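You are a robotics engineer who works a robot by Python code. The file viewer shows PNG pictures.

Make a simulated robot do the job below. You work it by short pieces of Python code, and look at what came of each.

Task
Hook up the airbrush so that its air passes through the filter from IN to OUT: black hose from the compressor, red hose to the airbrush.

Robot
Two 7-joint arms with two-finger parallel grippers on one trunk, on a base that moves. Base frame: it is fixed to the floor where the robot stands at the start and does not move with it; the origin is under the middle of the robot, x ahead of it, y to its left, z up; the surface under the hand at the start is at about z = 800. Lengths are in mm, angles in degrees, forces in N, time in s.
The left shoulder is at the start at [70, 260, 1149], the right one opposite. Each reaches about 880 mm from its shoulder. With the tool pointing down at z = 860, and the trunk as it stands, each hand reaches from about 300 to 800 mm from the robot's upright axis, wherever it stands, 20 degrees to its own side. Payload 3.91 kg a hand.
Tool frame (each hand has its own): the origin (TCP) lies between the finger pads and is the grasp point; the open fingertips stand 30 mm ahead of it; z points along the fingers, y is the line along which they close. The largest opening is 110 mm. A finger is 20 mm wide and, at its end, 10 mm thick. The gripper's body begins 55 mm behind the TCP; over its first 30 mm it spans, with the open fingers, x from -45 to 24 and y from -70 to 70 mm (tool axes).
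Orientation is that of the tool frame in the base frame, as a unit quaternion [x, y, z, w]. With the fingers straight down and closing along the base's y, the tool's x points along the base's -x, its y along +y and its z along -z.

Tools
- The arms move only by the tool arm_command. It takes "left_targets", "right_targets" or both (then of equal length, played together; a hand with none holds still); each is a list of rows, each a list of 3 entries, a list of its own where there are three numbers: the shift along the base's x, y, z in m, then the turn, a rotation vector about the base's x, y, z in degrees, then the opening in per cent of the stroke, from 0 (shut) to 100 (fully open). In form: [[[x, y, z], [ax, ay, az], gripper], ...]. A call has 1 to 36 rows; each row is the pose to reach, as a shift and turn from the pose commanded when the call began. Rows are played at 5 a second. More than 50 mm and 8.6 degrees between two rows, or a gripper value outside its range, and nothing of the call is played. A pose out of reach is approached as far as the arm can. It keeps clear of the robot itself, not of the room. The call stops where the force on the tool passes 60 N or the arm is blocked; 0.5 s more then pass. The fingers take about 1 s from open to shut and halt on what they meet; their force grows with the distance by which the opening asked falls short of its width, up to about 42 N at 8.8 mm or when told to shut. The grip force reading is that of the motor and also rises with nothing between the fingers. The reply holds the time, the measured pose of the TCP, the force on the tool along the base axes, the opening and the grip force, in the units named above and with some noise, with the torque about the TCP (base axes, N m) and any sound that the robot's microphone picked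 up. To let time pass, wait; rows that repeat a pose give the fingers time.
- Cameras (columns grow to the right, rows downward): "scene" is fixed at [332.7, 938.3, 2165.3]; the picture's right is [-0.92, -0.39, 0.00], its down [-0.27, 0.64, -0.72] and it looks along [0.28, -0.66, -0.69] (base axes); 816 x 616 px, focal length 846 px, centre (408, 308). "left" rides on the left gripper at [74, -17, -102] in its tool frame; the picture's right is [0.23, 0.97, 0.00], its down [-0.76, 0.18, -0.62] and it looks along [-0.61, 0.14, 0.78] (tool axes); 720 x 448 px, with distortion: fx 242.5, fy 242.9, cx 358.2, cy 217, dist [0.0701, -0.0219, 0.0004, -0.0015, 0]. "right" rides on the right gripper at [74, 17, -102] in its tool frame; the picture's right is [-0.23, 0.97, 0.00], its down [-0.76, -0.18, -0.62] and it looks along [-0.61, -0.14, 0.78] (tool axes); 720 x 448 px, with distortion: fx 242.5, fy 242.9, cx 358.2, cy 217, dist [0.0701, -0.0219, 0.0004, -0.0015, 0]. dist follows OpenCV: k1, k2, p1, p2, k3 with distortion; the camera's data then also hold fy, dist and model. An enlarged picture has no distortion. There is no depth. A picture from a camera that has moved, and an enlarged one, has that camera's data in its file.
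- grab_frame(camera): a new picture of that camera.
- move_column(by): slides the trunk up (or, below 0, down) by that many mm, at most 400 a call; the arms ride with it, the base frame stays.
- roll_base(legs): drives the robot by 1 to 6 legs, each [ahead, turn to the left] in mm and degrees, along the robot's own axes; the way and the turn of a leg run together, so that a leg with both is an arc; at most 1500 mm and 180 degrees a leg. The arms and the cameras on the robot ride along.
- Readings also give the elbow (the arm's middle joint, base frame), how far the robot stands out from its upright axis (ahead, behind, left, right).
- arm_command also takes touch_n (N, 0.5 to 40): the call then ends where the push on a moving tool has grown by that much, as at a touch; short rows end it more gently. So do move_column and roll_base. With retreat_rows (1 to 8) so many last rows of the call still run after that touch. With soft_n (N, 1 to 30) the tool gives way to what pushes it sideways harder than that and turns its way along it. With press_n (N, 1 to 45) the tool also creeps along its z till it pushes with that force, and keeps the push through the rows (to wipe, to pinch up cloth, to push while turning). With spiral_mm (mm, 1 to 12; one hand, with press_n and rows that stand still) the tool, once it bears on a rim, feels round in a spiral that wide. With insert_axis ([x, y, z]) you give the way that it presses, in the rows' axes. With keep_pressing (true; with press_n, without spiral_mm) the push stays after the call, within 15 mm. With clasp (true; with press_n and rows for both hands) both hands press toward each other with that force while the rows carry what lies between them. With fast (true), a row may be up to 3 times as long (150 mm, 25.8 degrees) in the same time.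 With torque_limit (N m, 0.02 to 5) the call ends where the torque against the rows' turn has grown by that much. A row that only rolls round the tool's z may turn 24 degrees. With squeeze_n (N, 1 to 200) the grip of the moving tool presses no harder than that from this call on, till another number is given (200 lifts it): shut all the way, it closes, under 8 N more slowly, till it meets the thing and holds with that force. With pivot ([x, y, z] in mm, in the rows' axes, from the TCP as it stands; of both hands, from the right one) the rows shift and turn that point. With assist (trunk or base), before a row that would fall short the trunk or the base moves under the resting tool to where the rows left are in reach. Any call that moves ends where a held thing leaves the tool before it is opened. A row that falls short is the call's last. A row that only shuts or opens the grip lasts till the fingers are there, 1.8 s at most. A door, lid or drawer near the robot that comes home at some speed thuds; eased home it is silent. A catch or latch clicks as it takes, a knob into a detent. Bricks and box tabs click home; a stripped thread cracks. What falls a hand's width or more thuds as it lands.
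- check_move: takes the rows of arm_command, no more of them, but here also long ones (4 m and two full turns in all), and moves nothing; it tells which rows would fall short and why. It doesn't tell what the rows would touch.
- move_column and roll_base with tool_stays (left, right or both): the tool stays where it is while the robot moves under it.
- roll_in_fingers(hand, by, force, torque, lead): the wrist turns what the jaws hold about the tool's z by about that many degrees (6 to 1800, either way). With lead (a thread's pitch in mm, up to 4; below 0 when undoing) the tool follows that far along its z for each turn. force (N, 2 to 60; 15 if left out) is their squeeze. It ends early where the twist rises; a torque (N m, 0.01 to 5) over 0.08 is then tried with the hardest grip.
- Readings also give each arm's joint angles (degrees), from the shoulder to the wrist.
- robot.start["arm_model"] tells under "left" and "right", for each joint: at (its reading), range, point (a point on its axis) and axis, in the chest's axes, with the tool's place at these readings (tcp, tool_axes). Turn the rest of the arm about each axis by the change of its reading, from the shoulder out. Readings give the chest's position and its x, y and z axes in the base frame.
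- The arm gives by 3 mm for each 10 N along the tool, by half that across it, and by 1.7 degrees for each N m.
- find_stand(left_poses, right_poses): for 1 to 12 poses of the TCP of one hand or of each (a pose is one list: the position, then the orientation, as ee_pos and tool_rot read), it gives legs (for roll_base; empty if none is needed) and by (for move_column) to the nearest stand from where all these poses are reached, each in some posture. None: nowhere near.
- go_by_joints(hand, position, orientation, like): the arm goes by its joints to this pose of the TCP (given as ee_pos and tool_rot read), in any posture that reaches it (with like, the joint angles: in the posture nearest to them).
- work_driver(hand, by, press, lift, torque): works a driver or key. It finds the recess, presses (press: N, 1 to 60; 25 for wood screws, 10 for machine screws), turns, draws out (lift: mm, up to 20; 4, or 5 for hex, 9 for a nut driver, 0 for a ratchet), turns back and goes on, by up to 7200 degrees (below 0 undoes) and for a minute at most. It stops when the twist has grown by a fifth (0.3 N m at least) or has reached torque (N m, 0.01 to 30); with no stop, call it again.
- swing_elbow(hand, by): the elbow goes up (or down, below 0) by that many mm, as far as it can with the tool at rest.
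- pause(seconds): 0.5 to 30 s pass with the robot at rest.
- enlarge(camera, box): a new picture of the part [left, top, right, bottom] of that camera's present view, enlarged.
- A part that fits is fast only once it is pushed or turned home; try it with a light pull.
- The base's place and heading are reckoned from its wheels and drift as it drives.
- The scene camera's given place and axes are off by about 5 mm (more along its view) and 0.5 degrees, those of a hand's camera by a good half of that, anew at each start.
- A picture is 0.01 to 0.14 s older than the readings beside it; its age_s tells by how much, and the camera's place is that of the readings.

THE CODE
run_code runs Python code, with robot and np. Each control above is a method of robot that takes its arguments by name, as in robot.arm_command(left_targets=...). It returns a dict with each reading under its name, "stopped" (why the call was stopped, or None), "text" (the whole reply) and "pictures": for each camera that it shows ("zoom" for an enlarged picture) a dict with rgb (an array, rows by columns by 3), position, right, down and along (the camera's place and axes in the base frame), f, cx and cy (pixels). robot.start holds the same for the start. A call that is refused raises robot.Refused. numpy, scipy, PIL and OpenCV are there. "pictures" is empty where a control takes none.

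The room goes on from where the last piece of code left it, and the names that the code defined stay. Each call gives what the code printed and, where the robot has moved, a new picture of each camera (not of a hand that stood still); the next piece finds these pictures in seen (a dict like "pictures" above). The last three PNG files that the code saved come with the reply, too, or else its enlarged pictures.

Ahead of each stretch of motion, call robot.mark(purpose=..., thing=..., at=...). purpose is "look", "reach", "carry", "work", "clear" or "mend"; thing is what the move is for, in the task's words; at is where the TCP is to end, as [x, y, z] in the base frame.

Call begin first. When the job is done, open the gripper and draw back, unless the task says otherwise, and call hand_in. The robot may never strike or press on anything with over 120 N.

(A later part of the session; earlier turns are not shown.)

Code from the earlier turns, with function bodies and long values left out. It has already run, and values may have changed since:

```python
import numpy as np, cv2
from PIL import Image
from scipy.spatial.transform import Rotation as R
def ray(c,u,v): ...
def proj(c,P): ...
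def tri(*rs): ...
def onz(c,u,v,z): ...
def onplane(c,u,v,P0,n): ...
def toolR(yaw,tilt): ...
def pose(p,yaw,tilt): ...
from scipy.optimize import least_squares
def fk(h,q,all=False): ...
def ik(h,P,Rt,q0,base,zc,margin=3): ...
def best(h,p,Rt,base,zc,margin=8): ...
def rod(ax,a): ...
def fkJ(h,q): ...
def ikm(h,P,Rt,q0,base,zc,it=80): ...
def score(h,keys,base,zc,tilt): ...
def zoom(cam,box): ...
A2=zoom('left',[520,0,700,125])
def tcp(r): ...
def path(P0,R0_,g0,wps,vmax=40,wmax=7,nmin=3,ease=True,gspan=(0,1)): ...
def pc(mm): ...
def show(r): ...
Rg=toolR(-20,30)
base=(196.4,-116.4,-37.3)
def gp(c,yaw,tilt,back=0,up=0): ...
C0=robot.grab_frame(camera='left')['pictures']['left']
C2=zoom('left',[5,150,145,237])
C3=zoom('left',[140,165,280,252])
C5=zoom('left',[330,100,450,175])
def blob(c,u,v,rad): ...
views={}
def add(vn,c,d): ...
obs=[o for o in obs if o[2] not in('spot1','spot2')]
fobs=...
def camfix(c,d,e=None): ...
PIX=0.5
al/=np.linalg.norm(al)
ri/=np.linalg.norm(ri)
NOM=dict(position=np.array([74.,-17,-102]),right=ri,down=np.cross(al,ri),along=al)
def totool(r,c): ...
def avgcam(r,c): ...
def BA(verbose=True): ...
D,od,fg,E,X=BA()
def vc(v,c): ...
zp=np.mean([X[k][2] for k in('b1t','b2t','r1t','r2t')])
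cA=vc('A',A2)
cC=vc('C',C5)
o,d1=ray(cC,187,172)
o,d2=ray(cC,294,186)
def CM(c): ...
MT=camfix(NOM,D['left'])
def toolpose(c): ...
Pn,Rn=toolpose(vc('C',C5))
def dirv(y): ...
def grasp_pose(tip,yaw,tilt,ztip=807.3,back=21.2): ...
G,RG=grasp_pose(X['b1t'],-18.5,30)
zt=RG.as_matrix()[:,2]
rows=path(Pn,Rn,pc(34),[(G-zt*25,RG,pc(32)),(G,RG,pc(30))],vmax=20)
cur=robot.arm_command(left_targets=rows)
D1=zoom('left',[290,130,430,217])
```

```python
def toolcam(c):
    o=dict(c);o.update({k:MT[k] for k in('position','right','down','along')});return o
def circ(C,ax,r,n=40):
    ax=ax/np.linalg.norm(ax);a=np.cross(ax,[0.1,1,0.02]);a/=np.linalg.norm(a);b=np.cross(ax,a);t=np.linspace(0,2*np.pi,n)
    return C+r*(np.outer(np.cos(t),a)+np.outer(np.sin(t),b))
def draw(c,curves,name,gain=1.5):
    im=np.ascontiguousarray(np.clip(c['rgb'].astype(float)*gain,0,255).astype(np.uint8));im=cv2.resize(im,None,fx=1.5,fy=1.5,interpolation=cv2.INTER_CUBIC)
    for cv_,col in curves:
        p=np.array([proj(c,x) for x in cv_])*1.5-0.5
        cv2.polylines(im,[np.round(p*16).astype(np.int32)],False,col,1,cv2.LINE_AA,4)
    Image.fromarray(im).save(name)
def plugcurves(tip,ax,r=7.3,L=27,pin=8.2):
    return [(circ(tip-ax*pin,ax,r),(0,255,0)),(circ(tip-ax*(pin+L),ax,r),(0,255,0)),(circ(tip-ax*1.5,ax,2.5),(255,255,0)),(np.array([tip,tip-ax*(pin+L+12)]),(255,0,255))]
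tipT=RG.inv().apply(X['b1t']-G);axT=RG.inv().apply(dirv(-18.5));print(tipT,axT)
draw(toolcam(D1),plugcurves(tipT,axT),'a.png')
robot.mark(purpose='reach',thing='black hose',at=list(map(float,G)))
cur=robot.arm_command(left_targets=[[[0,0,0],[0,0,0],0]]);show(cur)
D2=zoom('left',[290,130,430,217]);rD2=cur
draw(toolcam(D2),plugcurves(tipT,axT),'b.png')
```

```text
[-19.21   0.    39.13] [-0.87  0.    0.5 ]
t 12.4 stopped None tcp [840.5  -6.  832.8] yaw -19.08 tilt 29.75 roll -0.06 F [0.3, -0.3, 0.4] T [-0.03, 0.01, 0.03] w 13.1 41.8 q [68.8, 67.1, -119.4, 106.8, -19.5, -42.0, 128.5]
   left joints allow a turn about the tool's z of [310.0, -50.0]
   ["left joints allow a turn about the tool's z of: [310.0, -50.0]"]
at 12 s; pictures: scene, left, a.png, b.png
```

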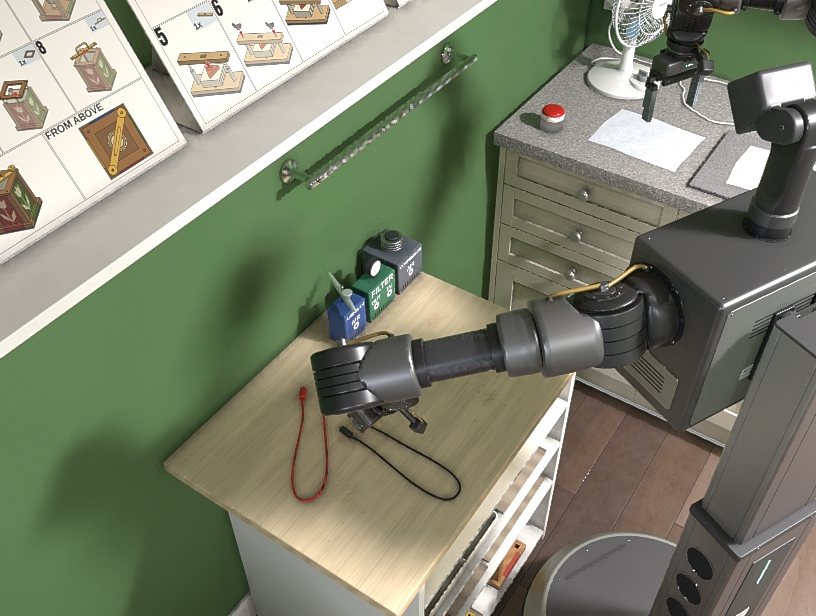

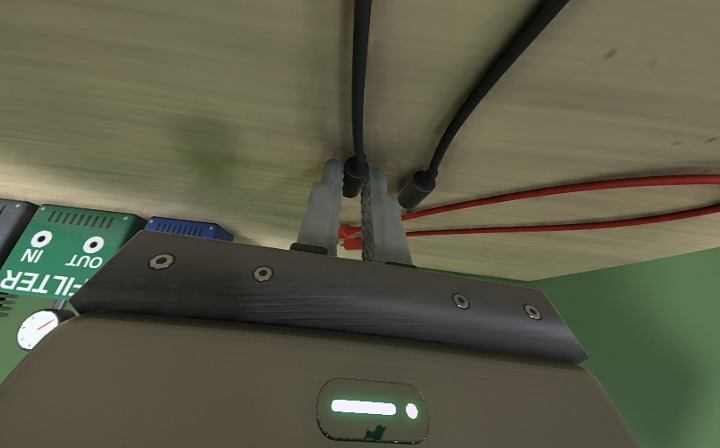

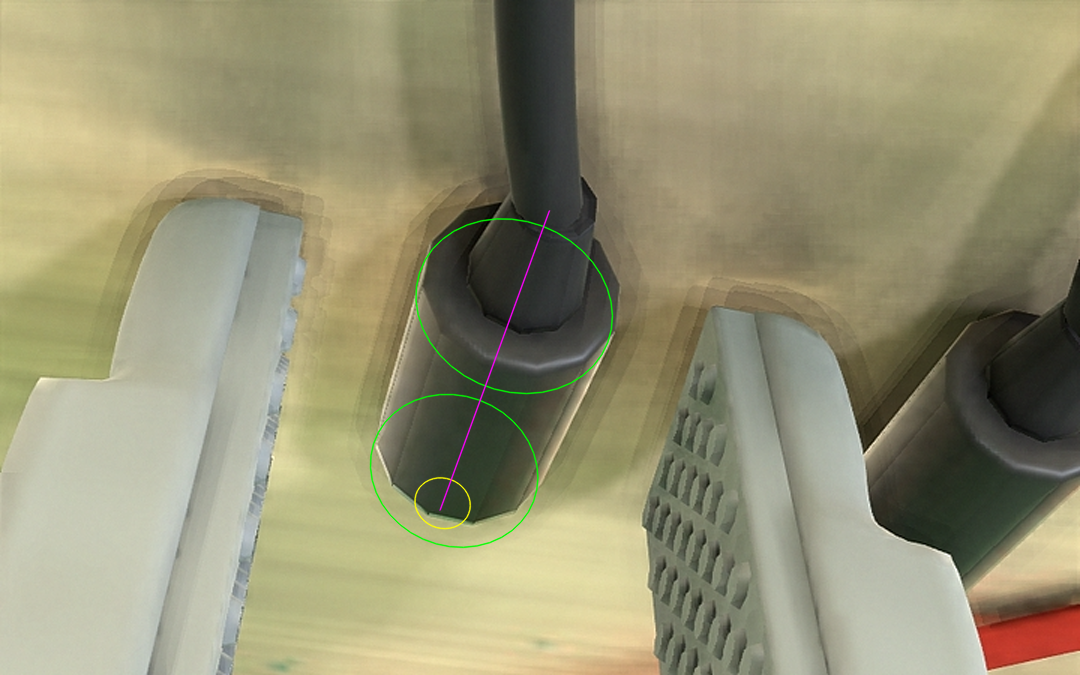

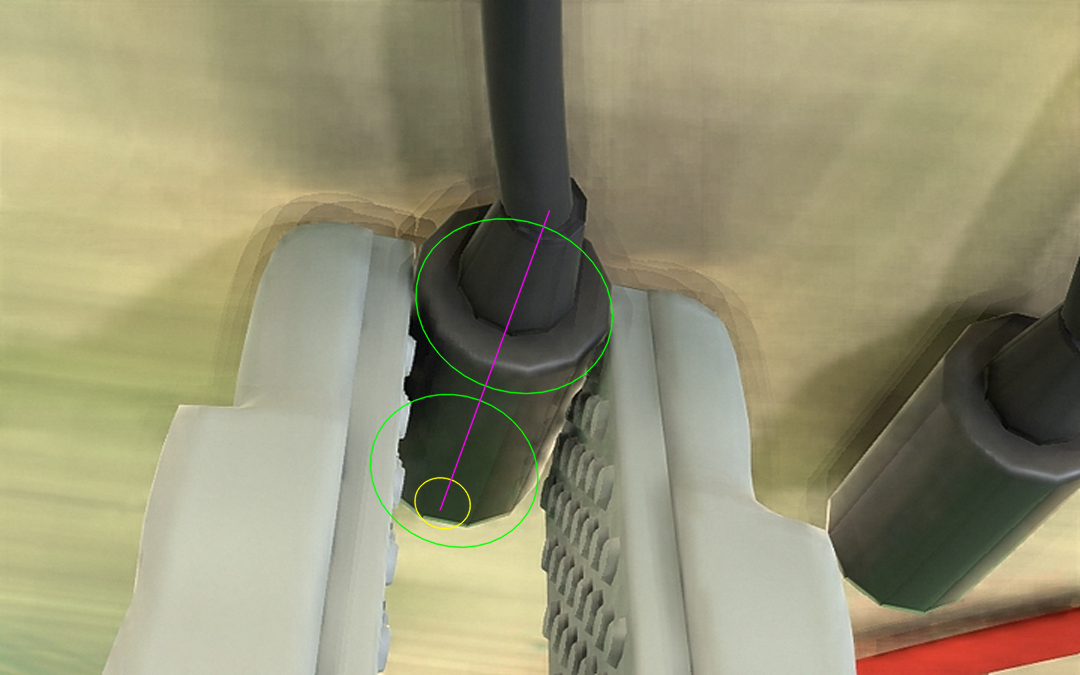

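```python
def nowpose(r):
    c=camfix(avgcam(r,r['pictures']['left'] if 'left' in r['pictures'] else robot.grab_frame(camera='left')['pictures']['left']),D['left']);return toolpose(c)
YS=-11.05;ns=dirv(YS);ls=dirv(YS+90)
tipT=tipT-axT*2.0+RG.inv().apply([0,0,-0.6])
RI=toolR(YS,30)
def ins_pose(sock,gap,tipT,RI): return X[sock]-ns*gap-RI.apply(tipT)
Pn,Rn=nowpose(cur);print(Pn)
Q=ins_pose('comp',22,tipT,RI);print(Q)
rows=path(Pn,Rn,0,[(Pn+[-4,-8,35],toolR(-18.5,30),0),(np.array([838,-200,878]),toolR(-17,30),0),(Q-ns*15+ls*35+[0,0,3],toolR(-12,30),0),(Q,RI,0)],vmax=35)
ck=robot.check_move(left_targets=rows)['text'];print(len(rows),ck)
if 'every row' in ck:
    robot.mark(purpose='carry',thing='black hose',at=list(map(float,Q)))
    cur=robot.arm_command(left_targets=rows);show(cur)
    E1=zoom('left',[280,140,440,240]);rE=cur;RE=zoom('right',[560,60,680,135])
    draw(toolcam(E1),plugcurves(tipT,axT),'a.png');Image.fromarray(RE['rgb']).save('b.png')
```

```text
[840.48  -6.49 833.21]
[ 866.03 -425.69  865.6 ]
18 every row is in reach
t 16.5 stopped None tcp [ 862.6 -424.2  866.4] yaw -10.77 tilt 30.01 roll 0.15 F [-1.2, -0.5, -0.6] T [-0.01, -0.07, 0.01] w 13.1 42.4 q [70.0, 2.9, -92.0, 38.1, -54.8, -35.3, 143.5]
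   left joints allow a turn about the tool's z of [350.0, -180.0]
   ["left joints allow a turn about the tool's z of: [350.0, -180.0]"]
at 16 s; pictures: scene, left, a.png, b.png
```

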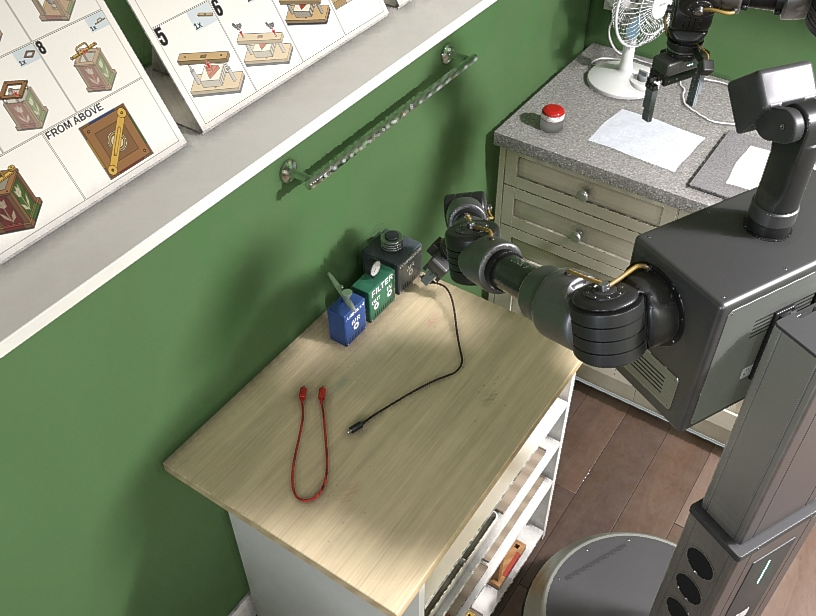

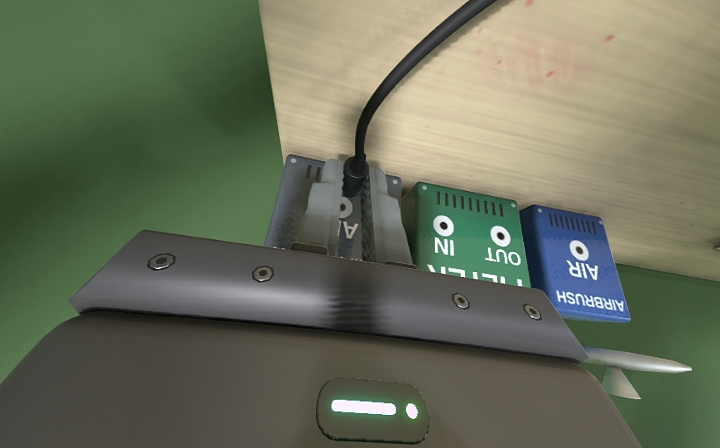

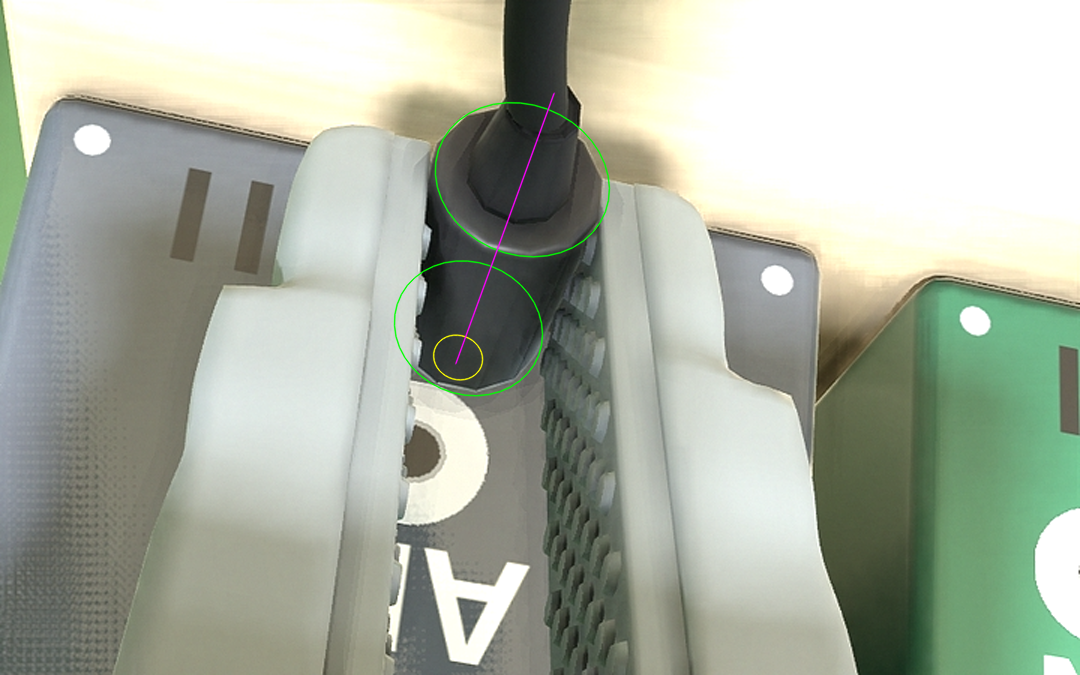

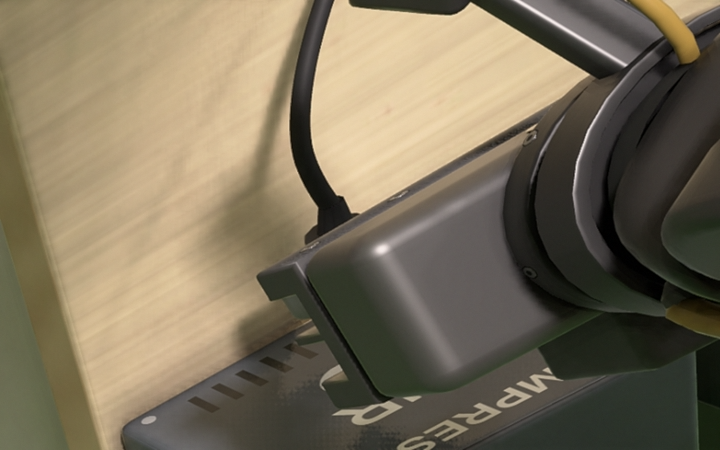

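```python
E2=zoom('left',[400,170,620,307]);SE=zoom('scene',[385,240,487,317])
c0=camfix(avgcam(rE,E2),D['left'])
for k in('fs1','fs2','bs1','bs2','in','out','brush'): print(k,proj(c0,X[k]))
c0=camfix(avgcam(rE,E1),D['left'])
for k in('cs1','cs2','fs1','comp'): print(k,proj(c0,X[k]))
```

```text
fs1 [95.43 57.65]
fs2 [379.29 116.17]
bs1 [461.91 133.15]
bs2 [647.88 171.38]
in [156.98 182.68]
out [338.7  215.93]
brush [581.87 260.44]
cs1 [63.39 91.84]
cs2 [519.51 185.65]
fs1 [650.99 212.73]
comp [275.07 299.15]
at 16 s; pictures: 055_zoom.png, 056_zoom.png
```

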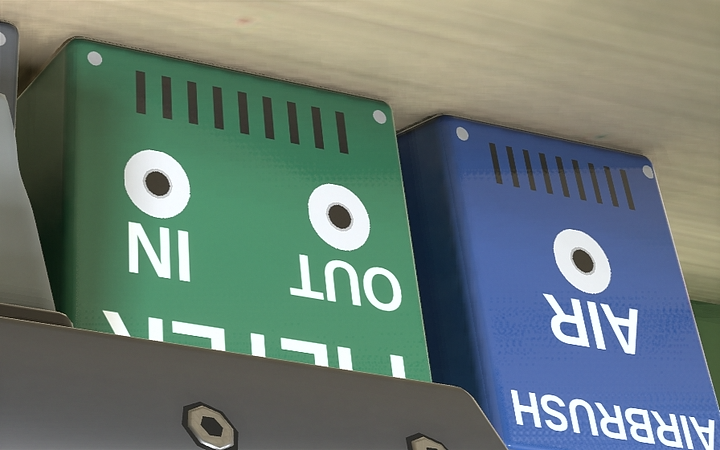

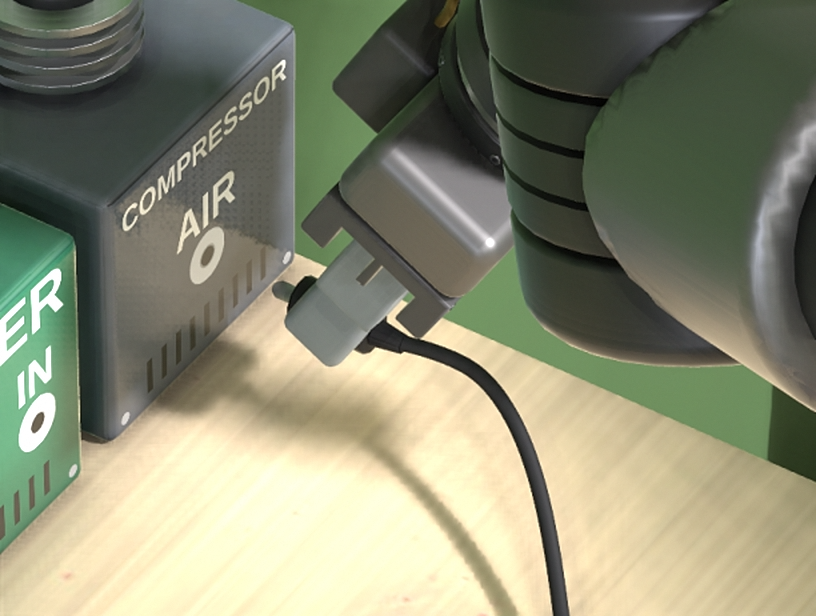

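```python
views['E']=('left',rE,0)
add('E',E2,{'fs1':(95,58),'fs2':(379,117),'bs1':(462,133),'bs2':(648,172),'in':(157,184),'out':(339,217),'brush':(582,261)})
add('E',E1,{'cs1':(61,93),'cs2':(518,186),'fs1':(650,213)})
D,od,fg,E,X=BA();MT=camfix(NOM,D['left'])
def scam(c):
    o=vc('S',c);Ro=rod([0,0,1],np.radians(od[2])).T
    o['position']=Ro@(o['position']-[197+od[0],-117+od[1],0])+[197,-117,0]
    for k in('right','down','along'): o[k]=Ro@o[k]
    return o
Pn,Rn=toolpose(vc('E',E1));print('tool',Pn,(Rn*RI.inv()).as_rotvec(degrees=True))
sc=scam(SE);print('scene comp',proj(sc,X['comp']),blob(SE,207,255,35))
tipS=onplane(sc,273,287,Pn,Rn.apply([0,1,0]));print('tip scene in tool',Rn.inv().apply(tipS-Pn),'model',tipT)
def rel(P,s): d=P-X[s];return np.array([d@ns,d@ls,d[2]])
print('rel',rel(tipS,'comp'),rel(Pn+Rn.apply(tipT),'comp'))
tw=Pn+Rn.apply(tipT);aw=Rn.apply(axT)
draw(sc,plugcurves(tw,aw)+[(np.array([X['comp'],X['comp']-ns*60]),(0,255,255))],'a.png',1.2)
draw(vc('E',E1),plugcurves(tw,aw)+[(np.array([X['comp'],X['comp']-ns*70]),(0,255,255)),(circ(X['comp'],ns,9.5),(255,0,0))],'b.png',1.2)
```

```text
cost 8.43367579084744 265 {'left': array([ 2.79,  0.3 , -0.05, -0.07,  0.14,  0.12]), 'right': array([-0.91,  1.19,  0.3 , -0.15, -0.09, -0.05]), 'scene': array([-1.31, -1.89,  1.57,  0.02, -0.11,  0.36])} [-3.22 -3.41 -0.48] [10.04  2.11 30.21  0.01]
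S [-0.05 -0.07  0.06  0.   -0.02  0.05]
L0 [ 0.16 -0.1   0.18 -0.01  0.11  0.  ]
A [ 0.25  0.03  0.16 -0.02  0.    0.04]
B [ 0.06 -0.06 -0.01  0.01  0.03  0.04]
C [-0.2   0.28 -0.54 -0.02 -0.08 -0.06]
RA [ 0.03  0.16  0.13 -0.05 -0.04  0.02]
RB [-0.25  0.12 -0.05 -0.03 -0.01 -0.05]
E [ 0.12 -0.18  0.21  0.01  0.01  0.03]
b1t [872.8  -17.97 809.12]
b2t [886.32  20.02 809.1 ]
brush [ 962.37 -225.34  840.91]
bs1 [ 956.43 -256.88  808.25]
bs2 [ 968.75 -193.84  808.27]
comp [ 921.01 -436.52  840.9 ]
cs1 [ 912.89 -478.79  808.27]
cs2 [ 929.41 -394.26  808.31]
fs1 [ 934.63 -367.76  808.27]
fs2 [ 951.18 -283.37  808.29]
in [ 937.76 -351.04  840.92]
out [ 947.77 -299.99  840.9 ]
r1t [1001.5   -49.72  808.89]
r2t [964.35 -65.03 808.68]
spot3 [934.24 -50.22 801.2 ]
fing [ 0.14  0.03 -0.14  0.07  0.2  -0.86 -0.   -0.27 -0.04  1.39 -0.2   0.22]
tool [ 862.79 -424.11  866.46] [ 0.18 -0.02  0.28]
scene comp [207.12 255.63] [206.62 255.12]
tip scene in tool [-18.08   0.    39.32] model [-17.18   0.    38.65]
rel [-24.21   1.26   0.54] [-25.33   1.26   0.67]
at 16 s; pictures: a.png, b.png
```

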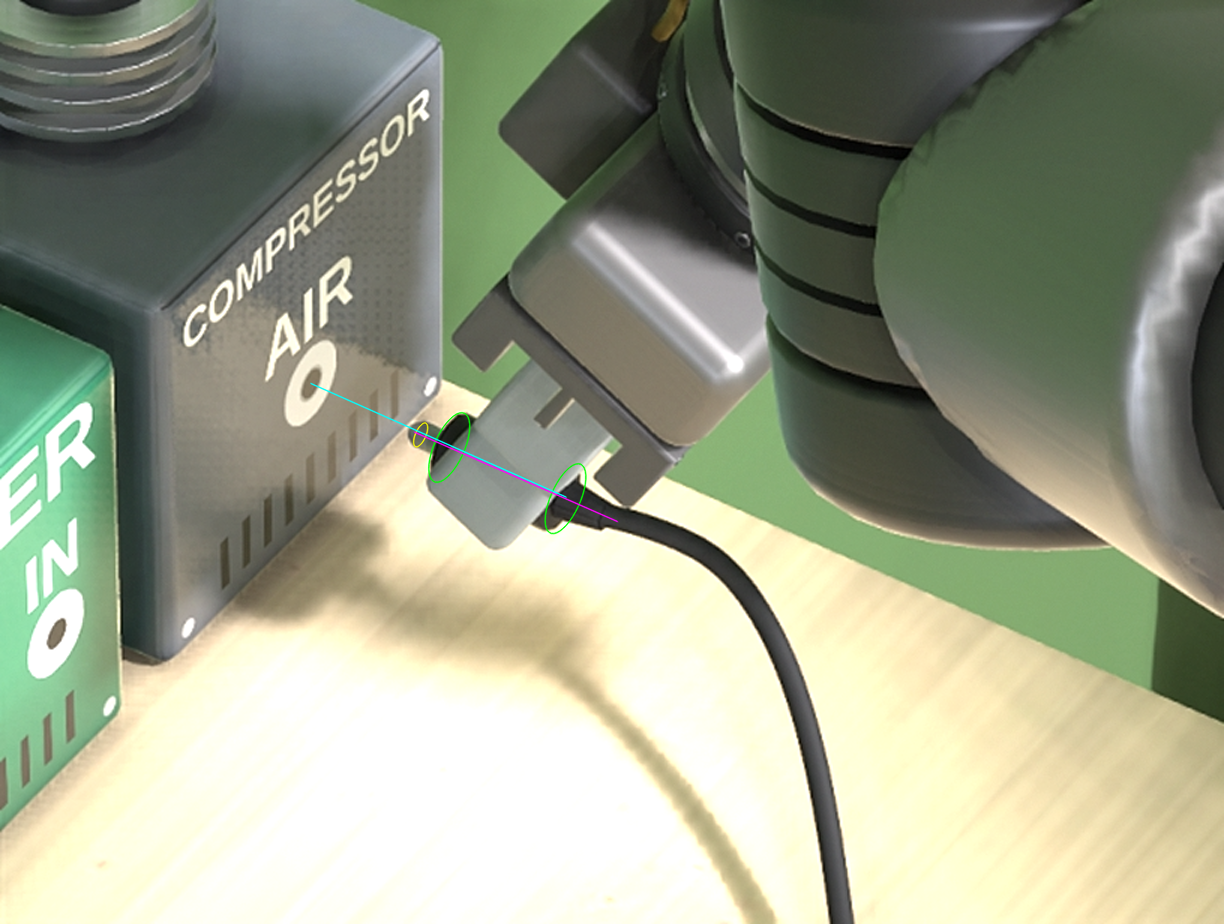

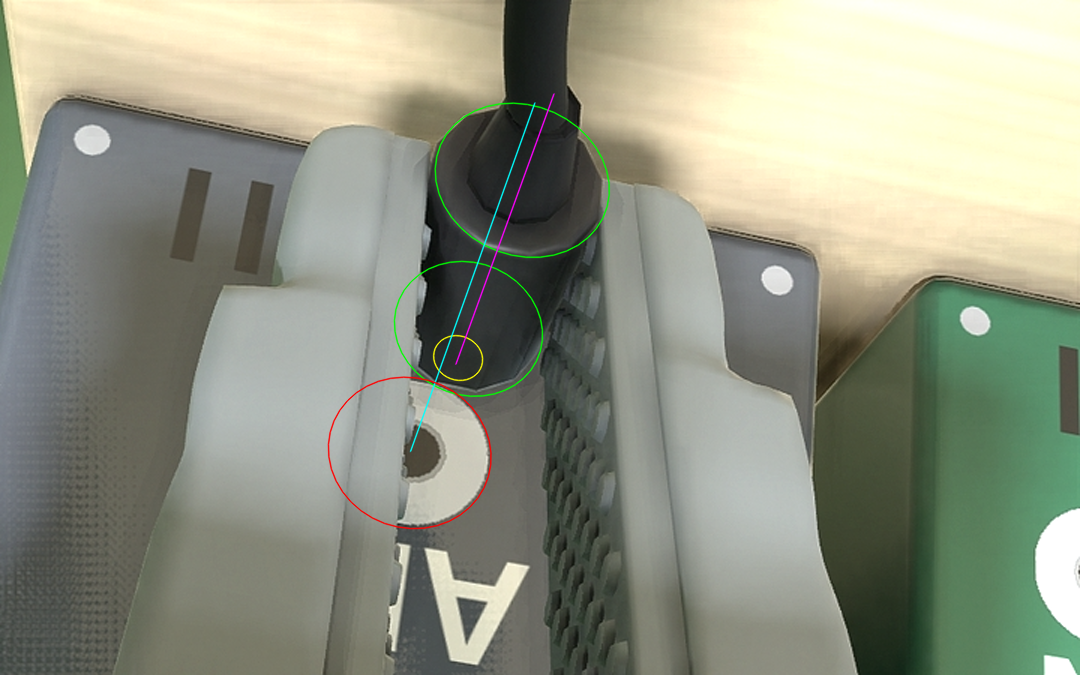

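```python
tipT=np.array([-17.9,0,39.2])
d=ns*22.5-ls*1.1+[0,0,-0.55]
robot.mark(purpose='carry',thing='black hose',at=list(map(float,Pn+d)))
rows=[[list(map(float,(ns*22.5*s+(d-ns*22.5)*min(1,s*1.6))/1000)),[0,0,-0.25*s],0] for s in (0.3,0.7,0.93,1)]
cur=robot.arm_command(left_targets=rows);show(cur)
robot.mark(purpose='work',thing='black hose',at=list(map(float,Pn+d+ns*10)))
cur=robot.arm_command(left_targets=[[[0,0,0],[0,0,0],0]]*3,press_n=15,spiral_mm=3,insert_axis=list(map(float,ns)));show(cur)
P,Rt=nowpose(cur);print('tip rel',rel(P+Rt.apply(tipT),'comp'))
F1=zoom('left',[270,120,430,220]);SF=zoom('scene',[375,235,477,312])
```

```text
t 17.6 stopped None tcp [ 886.  -430.8  865.5] yaw -10.77 tilt 29.9 roll 0.14 F [-0.5, -0.5, 0.0] T [0.01, -0.01, -0.03] w 13.1 42.3 q [70.1, -1.9, -91.7, 23.7, -50.4, -29.5, 134.4]
   left joints allow a turn about the tool's z of [350.0, -180.0]
   ["left joints allow a turn about the tool's z of: [350.0, -180.0]"]
t 21.3 stopped stopped in row 3 (left hand): it sank and bears again, or is held from two sides; the commanded pose is now the measured one tcp [ 899.1 -433.2  867.5] yaw -10.74 tilt 26.75 roll 1.97 F [-4.1, 3.1, 0.7] T [0.07, 0.02, 0.06] w 13.0 42.1 q [67.6, -6.6, -60.1, 6.9, -36.1, -42.7, 97.1]
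   left joints allow a turn about the tool's z of [270.0, -80.0]
   the left tool went since the first touch [7.7, -2.1, 0.9]
   heard snap
   stopped in row 3 (left hand) it sank and bears again, or is held from two sides; the commanded pose is now the measured one
   ["left joints allow a turn about the tool's z of: [270.0, -80.0]", 'the left tool went since the first touch: [7.7, -2.1, 0.9]', 'heard: snap', 'stopped in row 3 (left hand): it sank and bears again, or is held from two sides; the commanded pose is now the measured one']
tip rel [11.3   0.27 -0.05]
at 21 s; pictures: scene, left, 060_zoom.png, 061_zoom.png
```

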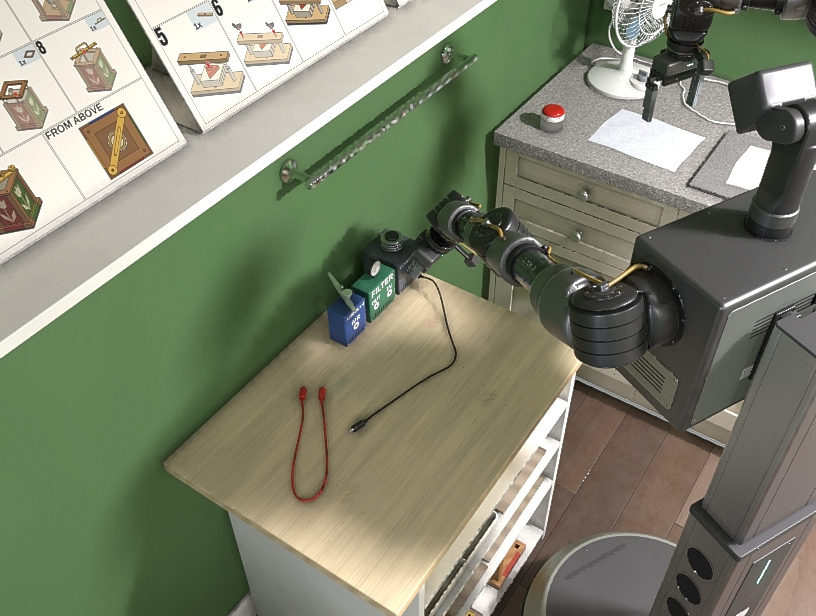

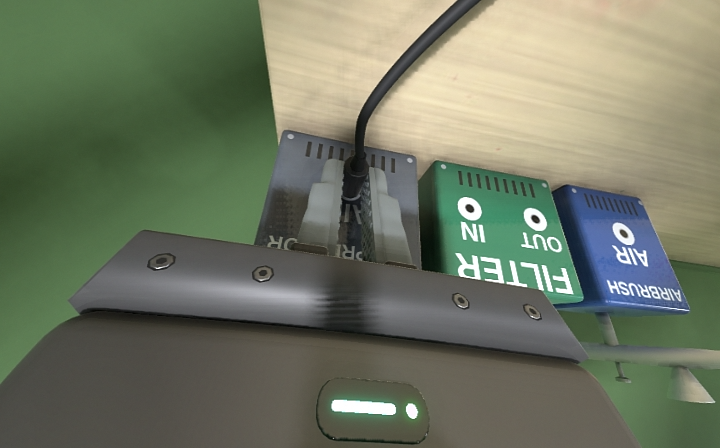

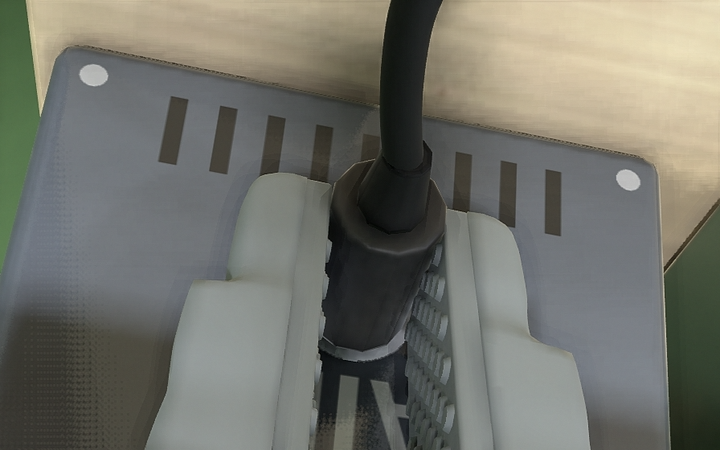

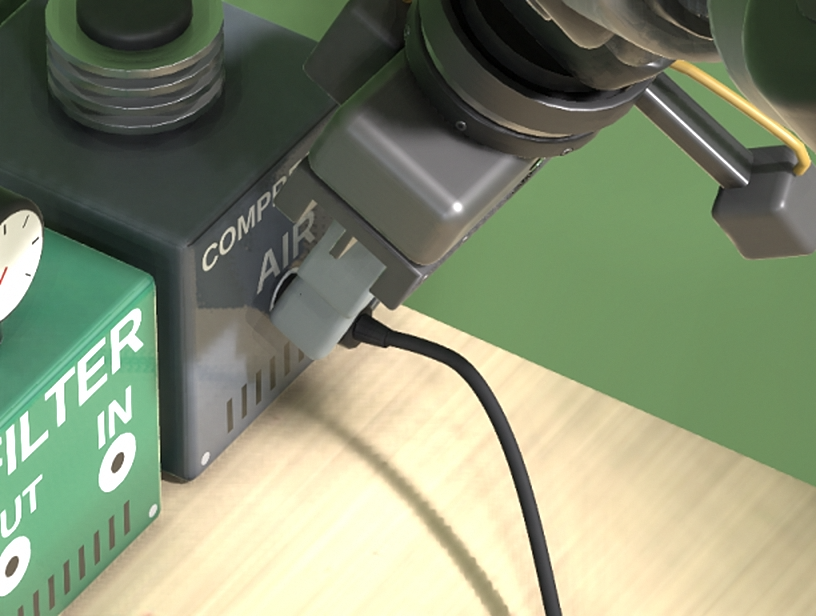

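```python
P,Rt=nowpose(cur)
robot.mark(purpose='work',thing='black hose',at=list(map(float,P-ns*2.2)))
rows=[[list(map(float,-ns*s/1000)),[0,0,0],0] for s in (1.1,2.2,2.2,2.2)]
cur=robot.arm_command(left_targets=rows);show(cur)
P2,Rt=nowpose(cur);print('tip rel',rel(P2+Rt.apply(tipT),'comp'),'pull',np.array(cur['left_force'])@ns)
F2=zoom('left',[270,120,430,220]);SF2=zoom('scene',[320,380,422,457])
```

```text
t 22.3 stopped None tcp [ 899.  -433.1  867.3] yaw -10.84 tilt 27.16 roll 1.56 F [1.7, 0.1, 3.6] T [0.0, -0.11, 0.02] w 13.1 42.5 q [66.4, -4.3, -61.3, 12.5, -38.0, -44.4, 100.4]
   left joints allow a turn about the tool's z of [270.0, -170.0]
   ["left joints allow a turn about the tool's z of: [270.0, -170.0]"]
tip rel [11.06  0.47 -0.01] pull 1.6493159502417216
at 22 s; pictures: scene, 066_zoom.png, 067_zoom.png
```

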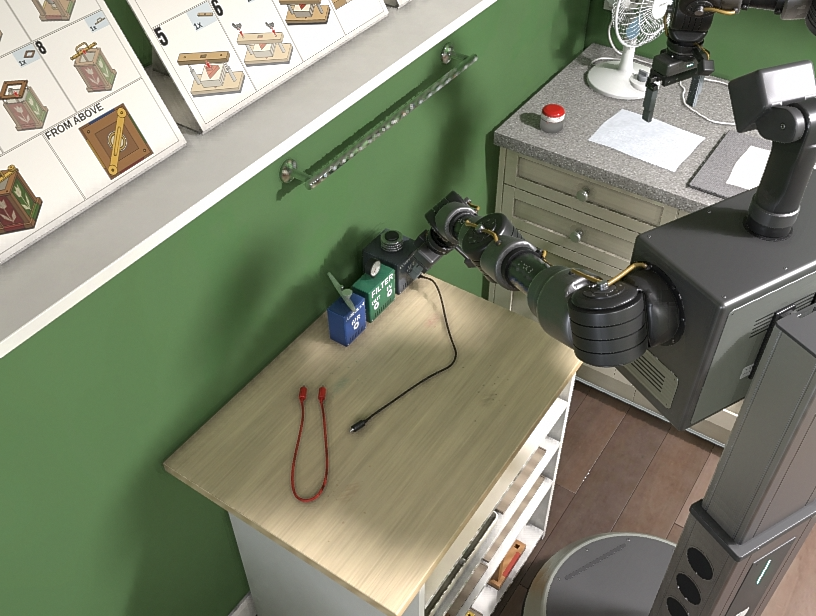

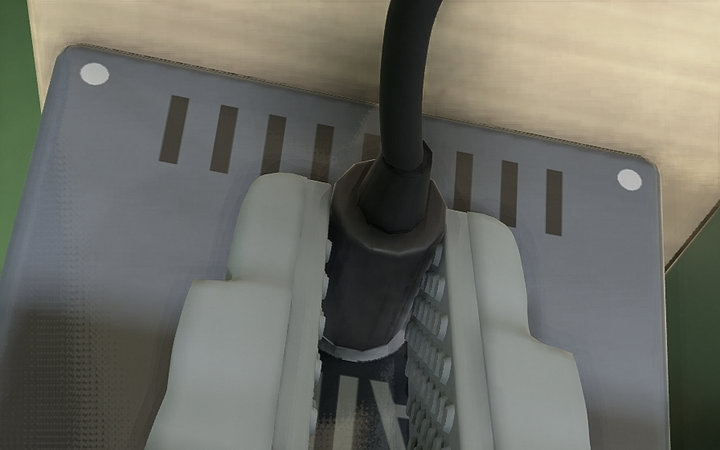

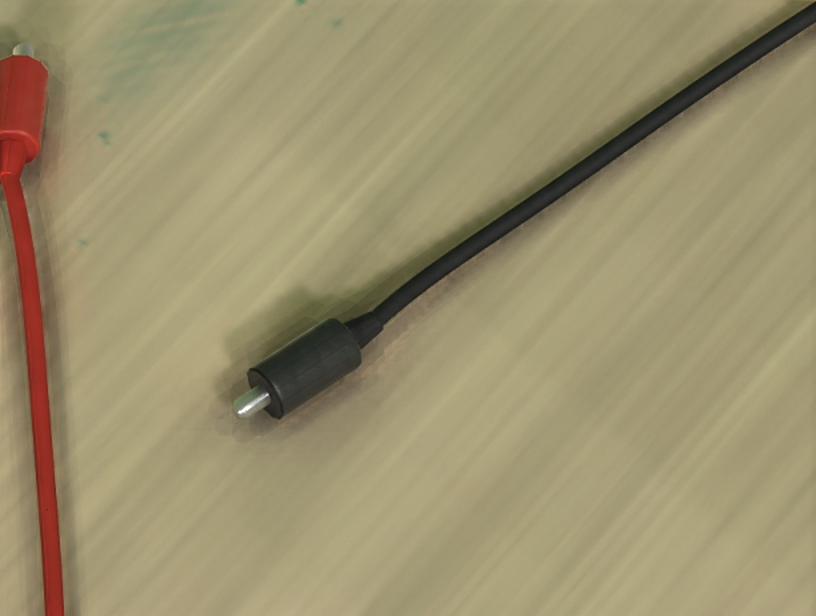

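```python
rows=[[list(map(float,-ns*s/1000)),[0,0,0],0] for s in (1.3,1.3,1.3)]
cur=robot.arm_command(left_targets=rows);show(cur)
P2,Rt=nowpose(cur);print('tip rel',rel(P2+Rt.apply(tipT),'comp'),'pull',np.array(cur['left_force'])@ns)
F3=zoom('left',[270,120,430,220]);SF2=zoom('scene',[320,380,422,457])
sc=scam(SF2);t=onz(sc,235,412,809);rr=onz(sc,348,339,809);d=t-rr;print(t,rr,np.linalg.norm(d),np.degrees(np.arctan2(d[1],d[0])))
```

```text
t 23.1 stopped None tcp [ 898.8 -433.   867.2] yaw -10.72 tilt 27.5 roll 1.57 F [6.3, -2.5, 2.9] T [-0.03, -0.21, -0.06] w 13.1 41.7 q [66.0, -2.8, -62.2, 16.4, -39.9, -45.7, 103.3]
   left joints allow a turn about the tool's z of [270.0, -170.0]
   ["left joints allow a turn about the tool's z of: [270.0, -170.0]"]
tip rel [10.24  0.54  0.03] pull 6.66236375865369
[860.07  23.1  809.  ] [843.84  -8.9  809.  ] 35.87640891372685 63.10923775587091
at 23 s; pictures: scene, 071_zoom.png, 072_zoom.png
```

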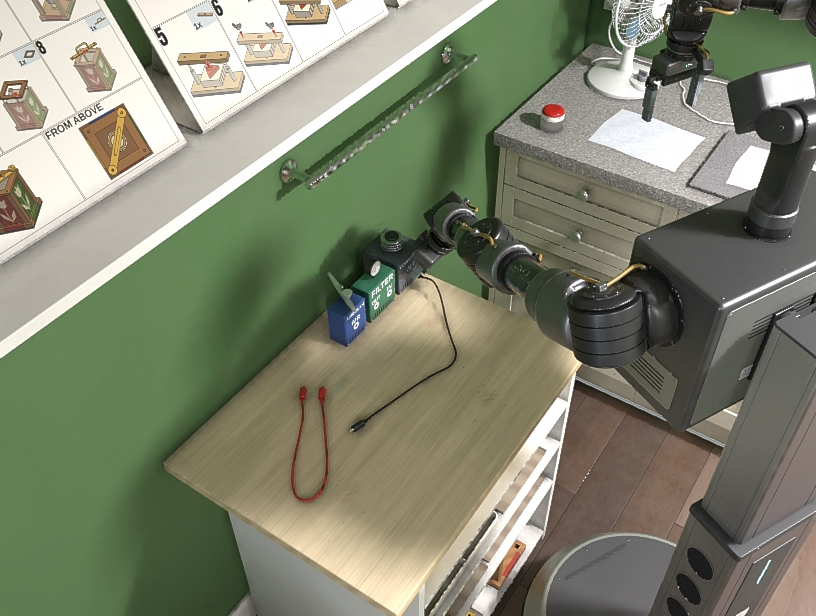

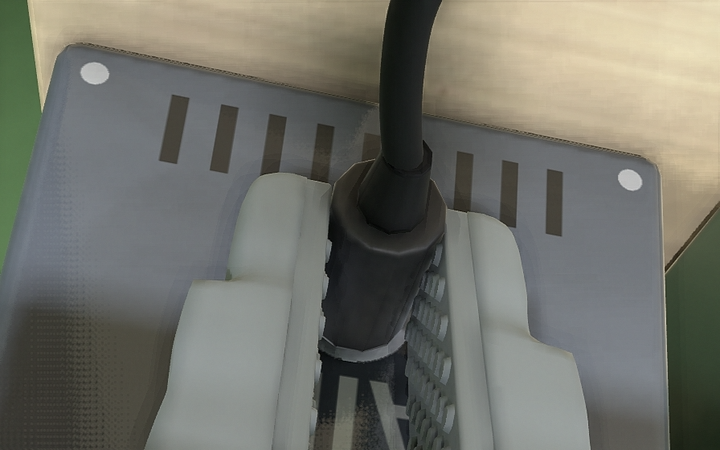

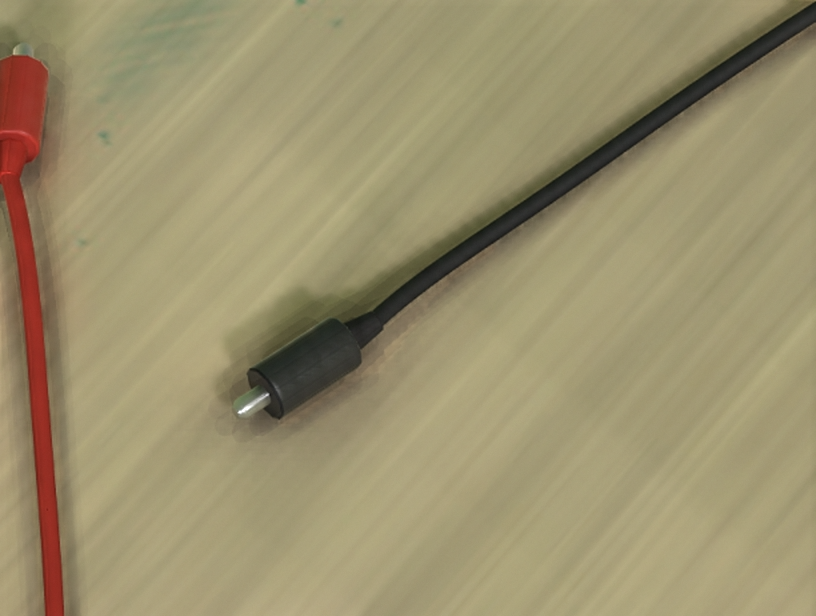

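```python
zc=cur['chest position'][2];print(cur['chest position'])
tb2=t.copy();yb2=63.1
def family(p,Rt,zc=zc):
    out=[]
    for q0 in [cur['left_joint angles'],[40,20,0,80,0,-90,30],[20,40,30,110,0,-90,90],[70,70,-120,105,-20,-40,-150],[0,60,60,110,40,-80,60],[60,30,-60,110,-60,-80,160]]:
        q,e,mg,ps=ikm('left',p,Rt,q0,base,zc,100)
        if e<1 and not any(np.abs(q-o[0]).max()<8 for o in out): out.append((q,mg,ps[3]))
    return out
for tl in (15,30):
  for nm,(p,Rt) in {'b2':grasp_pose(tb2,yb2,tl),'b2pre':(grasp_pose(tb2,yb2,tl)[0]-60*toolR(yb2,tl).as_matrix()[:,2],toolR(yb2,tl)),'inpre':(grasp_pose(X['in']-ns*22,YS,tl,839.4)),
     'b2flip':(grasp_pose(tb2,yb2,tl)[0],toolR(yb2,tl)*R.from_euler('z',180,degrees=True)),'inflip':(grasp_pose(X['in']-ns*22,YS,tl,839.4)[0],toolR(YS,tl)*R.from_euler('z',180,degrees=True))}.items():
    print(tl,nm)
    for q,mg,el in family(p,Rt): print('    ',q.round(0),round(mg),el.round(0))
```

```text
[195.6, -117.3, 1308.3]
15 b2
     [  11.   13.   20.   94.  -22. -107.   99.] 8 [547.  66. 955.]
     [   9.   20.    5.   94.   14. -107.   79.] 8 [559. 101. 963.]
     [   9.   17.   11.   95.    0. -107.   86.] 8 [552.  89. 959.]
     [  79.   50. -120.   89.  -63.  -16. -129.] 21 [ 778.  112. 1243.]
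15 b2pre
     [  90.   50. -125.   98.  -68.  -13. -122.] 16 [ 784.  109. 1289.]
15 inpre
     [ 58.  12. -44.  41. -66. -56. 114.] 18 [ 709. -104. 1132.]
     [ 40.   2. -11.  59.  -6. -86.  40.] 25 [ 626. -106. 1038.]
     [ 42.   4. -11.  57. -28. -84.  61.] 27 [ 643. -100. 1048.]
     [ 40.   1. -12.  60.   3. -86.  33.] 24 [ 621. -111. 1036.]
15 b2flip
     [  79.   50. -119.   89.  -63.  -16.   51.] 21 [ 778.  113. 1242.]
     [  10.   14.   18.   94.  -16. -107.  -84.] 8 [547.  73. 955.]
15 inflip
     [  79.   12. -113.   46.  -58.   -5.  -25.] 26 [ 731. -135. 1224.]
     [ 47. -11.   2.  45.  59. -70. 152.] 12 [ 600. -187. 1079.]
30 b2
     [  10.   24.   -3.   93.  -18. -108.  115.] 7 [575. 115. 973.]
     [  11.   30.  -17.   93.   12. -108.   98.] 7 [594. 136. 988.]
     [  10.   27.  -10.   93.   -1. -108.  106.] 7 [584. 128. 981.]
     [  80.   38. -129.   86.  -71.  -19. -115.] 13 [ 782.   32. 1235.]
30 b2pre
     [  89.   35. -134.   95.  -74.  -14. -106.] 10 [ 786.    9. 1282.]
30 inpre
     [ 52.  19. -53.  63. -55. -63. 119.] 29 [ 707.  -56. 1096.]
     [ 34.   9. -28.  71.   1. -79.  49.] 32 [ 623.  -58. 1013.]
     [ 38.  13. -32.  69. -27. -77.  78.] 36 [ 653.  -48. 1033.]
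30 b2flip
     [  80.   38. -129.   86.  -71.  -19.   65.] 13 [ 782.   32. 1235.]
     [  10.   25.   -4.   93.  -15. -108.  -67.] 7 [577. 118. 975.]
30 inflip
     [  76.   17. -108.   63.  -55.  -31.  -19.] 29 [ 743. -103. 1208.]
     [ 36. -13.  -2.  62.  57. -60. 155.] 10 [ 551. -166. 1028.]
     [ 67.  19. -87.  61. -59. -43. -33.] 25 [ 738.  -80. 1168.]
at 23 s; pictures: none, as the robot has not moved
```

```python
Pn,Rn=nowpose(cur);Pn=Pn-ns*1.5
G,RG=grasp_pose(tb2,yb2,30);pre=G-55*RG.as_matrix()[:,2]
wps=[(Pn-45*Rn.as_matrix()[:,2],toolR(-9,29),pc(30)),(np.array([835,-250,915]),toolR(24,30),pc(32)),(pre,RG,pc(34))]
rows=[[[0,0,0],[0,0,0],pc(30)]]+path(Pn,Rn,pc(30),wps,vmax=42,wmax=7.5)
print(pre,len(rows),robot.check_move(left_targets=rows)['text'])
G_,_=grasp_pose(tb2,yb2,30)
rows2=path(Pn,Rn,pc(30),wps+[(G,RG,pc(30))],vmax=45,wmax=8)
print(robot.check_move(left_targets=rows2)['text'])
```

```text
[831.25 -33.71 880.91] 17 left hand would fall short: row 13, 14, 15, 16, 17 (row 13: joint 6 at its end (1 is at the shoulder); short by 21.0 mm and 4.0 degrees; the last pose is in reach with the trunk moved by -50.0 mm; with assist the robot looks for a place from which the rows are in reach)
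left hand would fall short: row 11, 12, 13, 14 (row 11: joint 6 at its end (1 is at the shoulder); short by 36.0 mm and 8.0 degrees; another posture of the arm reaches the last pose; with assist the robot looks for a place from which the rows are in reach)
at 23 s; pictures: scene
```

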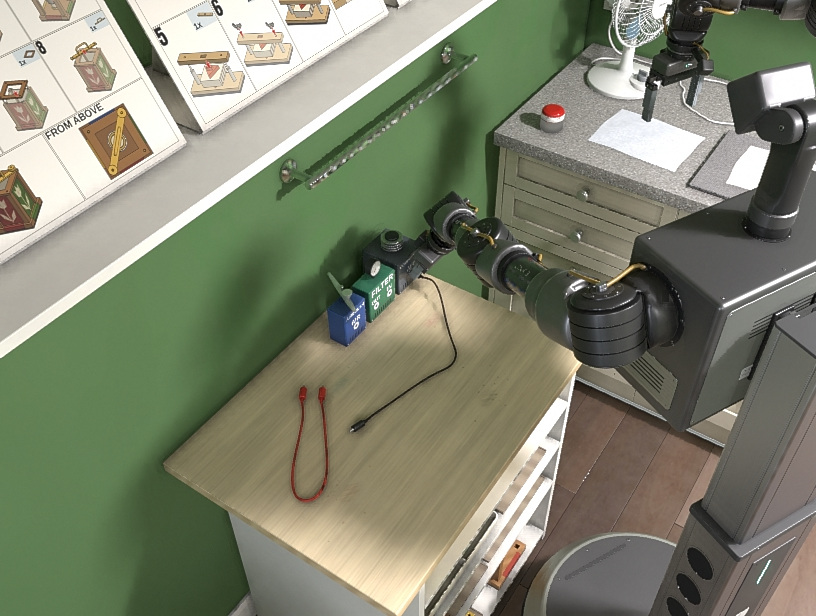

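```python
qd=[10,25,-5,93,-10,-105,110]
for zc_ in (1308,1350,1390,1430):
  for tl in (22,30,40):
    G_,R_=grasp_pose(tb2,yb2,tl);z_=R_.as_matrix()[:,2]
    T={'b2':(G_,R_),'b2+30':(G_-30*z_,R_),'b2+55':(G_-55*z_,R_),'mid':(np.array([835,-150,890]),toolR(40,tl)),'in':grasp_pose(X['in']+ns*10,YS,tl,839.4)}
    o=[]
    for k,(p,Rt) in T.items():
        q,e,mg,ps=ikm('left',p,Rt,qd if k!='in' else [38,13,-32,69,-27,-77,78],base,zc_,60);o.append(f'{k}:{round(mg) if e<1 else -round(e)}(j4 {q[3]:.0f} j6 {q[5]:.0f})')
    print(zc_,tl,*o)
```

```text
1308 22 b2:8(j4 95 j6 -107) b2+30:3(j4 99 j6 -112) b2+55:-6(j4 102 j6 -115) mid:3(j4 97 j6 -112) in:32(j4 52 j6 -74)
1308 30 b2:7(j4 93 j6 -108) b2+30:2(j4 97 j6 -113) b2+55:-11(j4 101 j6 -115) mid:3(j4 97 j6 -112) in:36(j4 60 j6 -71)
1308 40 b2:5(j4 90 j6 -110) b2+30:-2(j4 94 j6 -115) b2+55:-22(j4 97 j6 -115) mid:2(j4 95 j6 -113) in:41(j4 67 j6 -69)
1350 22 b2:15(j4 88 j6 -100) b2+30:10(j4 93 j6 -105) b2+55:6(j4 96 j6 -109) mid:10(j4 91 j6 -105) in:32(j4 43 j6 -65)
1350 30 b2:14(j4 86 j6 -101) b2+30:9(j4 91 j6 -106) b2+55:4(j4 95 j6 -111) mid:10(j4 91 j6 -105) in:35(j4 52 j6 -64)
1350 40 b2:11(j4 83 j6 -104) b2+30:6(j4 87 j6 -109) b2+55:2(j4 91 j6 -113) mid:8(j4 89 j6 -107) in:39(j4 59 j6 -62)
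1390 22 b2:22(j4 81 j6 -93) b2+30:17(j4 86 j6 -98) b2+55:12(j4 90 j6 -103) mid:17(j4 85 j6 -98) in:29(j4 32 j6 -56)
1390 30 b2:21(j4 79 j6 -94) b2+30:15(j4 84 j6 -100) b2+55:11(j4 88 j6 -104) mid:16(j4 84 j6 -99) in:33(j4 42 j6 -55)
1390 40 b2:18(j4 75 j6 -97) b2+30:12(j4 80 j6 -103) b2+55:8(j4 83 j6 -107) mid:14(j4 82 j6 -101) in:36(j4 49 j6 -54)
1430 22 b2:30(j4 72 j6 -85) b2+30:24(j4 79 j6 -91) b2+55:19(j4 83 j6 -96) mid:24(j4 78 j6 -91) in:-6(j4 5 j6 -41)
1430 30 b2:28(j4 70 j6 -87) b2+30:22(j4 76 j6 -93) b2+55:18(j4 81 j6 -97) mid:23(j4 77 j6 -92) in:22(j4 24 j6 -44)
1430 40 b2:25(j4 65 j6 -90) b2+30:19(j4 71 j6 -96) b2+55:15(j4 75 j6 -100) mid:20(j4 75 j6 -95) in:31(j4 33 j6 -44)
at 23 s; pictures: none, as the robot has not moved
```

```python
dv=-18*Rn.as_matrix()[:,2]-ns*8
robot.mark(purpose='clear',thing='black hose',at=list(map(float,Pn+dv+[0,0,65])))
rows=[[[0,0,0],[0,0,0],pc(30)]]+[[list(map(float,dv*s/1000)),[0,0,0],pc(30)] for s in (0.4,1)]
cur=robot.arm_command(left_targets=rows);show(cur)
cur=robot.move_column(by=65);show(cur);print(cur['chest position'])
H1=zoom('scene',[365,235,467,312]);H2=zoom('scene',[320,380,422,457])
sc=scam(H2)
Pn,Rn=nowpose(cur)
wps=[(np.array([838,-260,925]),toolR(22,30),pc(32)),(pre,RG,pc(34))]
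rows=path(Pn,Rn,pc(30),wps,vmax=42,wmax=7.5)
print(pre,len(rows),robot.check_move(left_targets=rows)['text'])
```

```text
t 24.8 stopped None tcp [ 879.1 -429.3  882. ] yaw -10.68 tilt 27.14 roll 1.76 F [0.4, 0.0, 0.8] T [0.03, -0.02, -0.01] w 30.2 0.1 q [65.3, 1.7, -63.4, 30.4, -50.5, -51.3, 115.8]
   left joints allow a turn about the tool's z of [350.0, -190.0]
   ["left joints allow a turn about the tool's z of: [350.0, -190.0]"]
t 26.2 stopped None tcp [ 878.8 -429.4  947.1] yaw -10.87 tilt 26.98 roll 1.91 F [0.1, 0.0, -0.1] T [-0.01, 0.04, 0.0] w 30.2 0.0 q [65.6, 1.6, -64.0, 30.0, -50.8, -50.7, 116.3]
[196.3, -116.8, 1373.7]
[831.25 -33.71 880.91] 13 every row is in reach
at 26 s; pictures: scene, right, left, 080_zoom.png, 081_zoom.png
```

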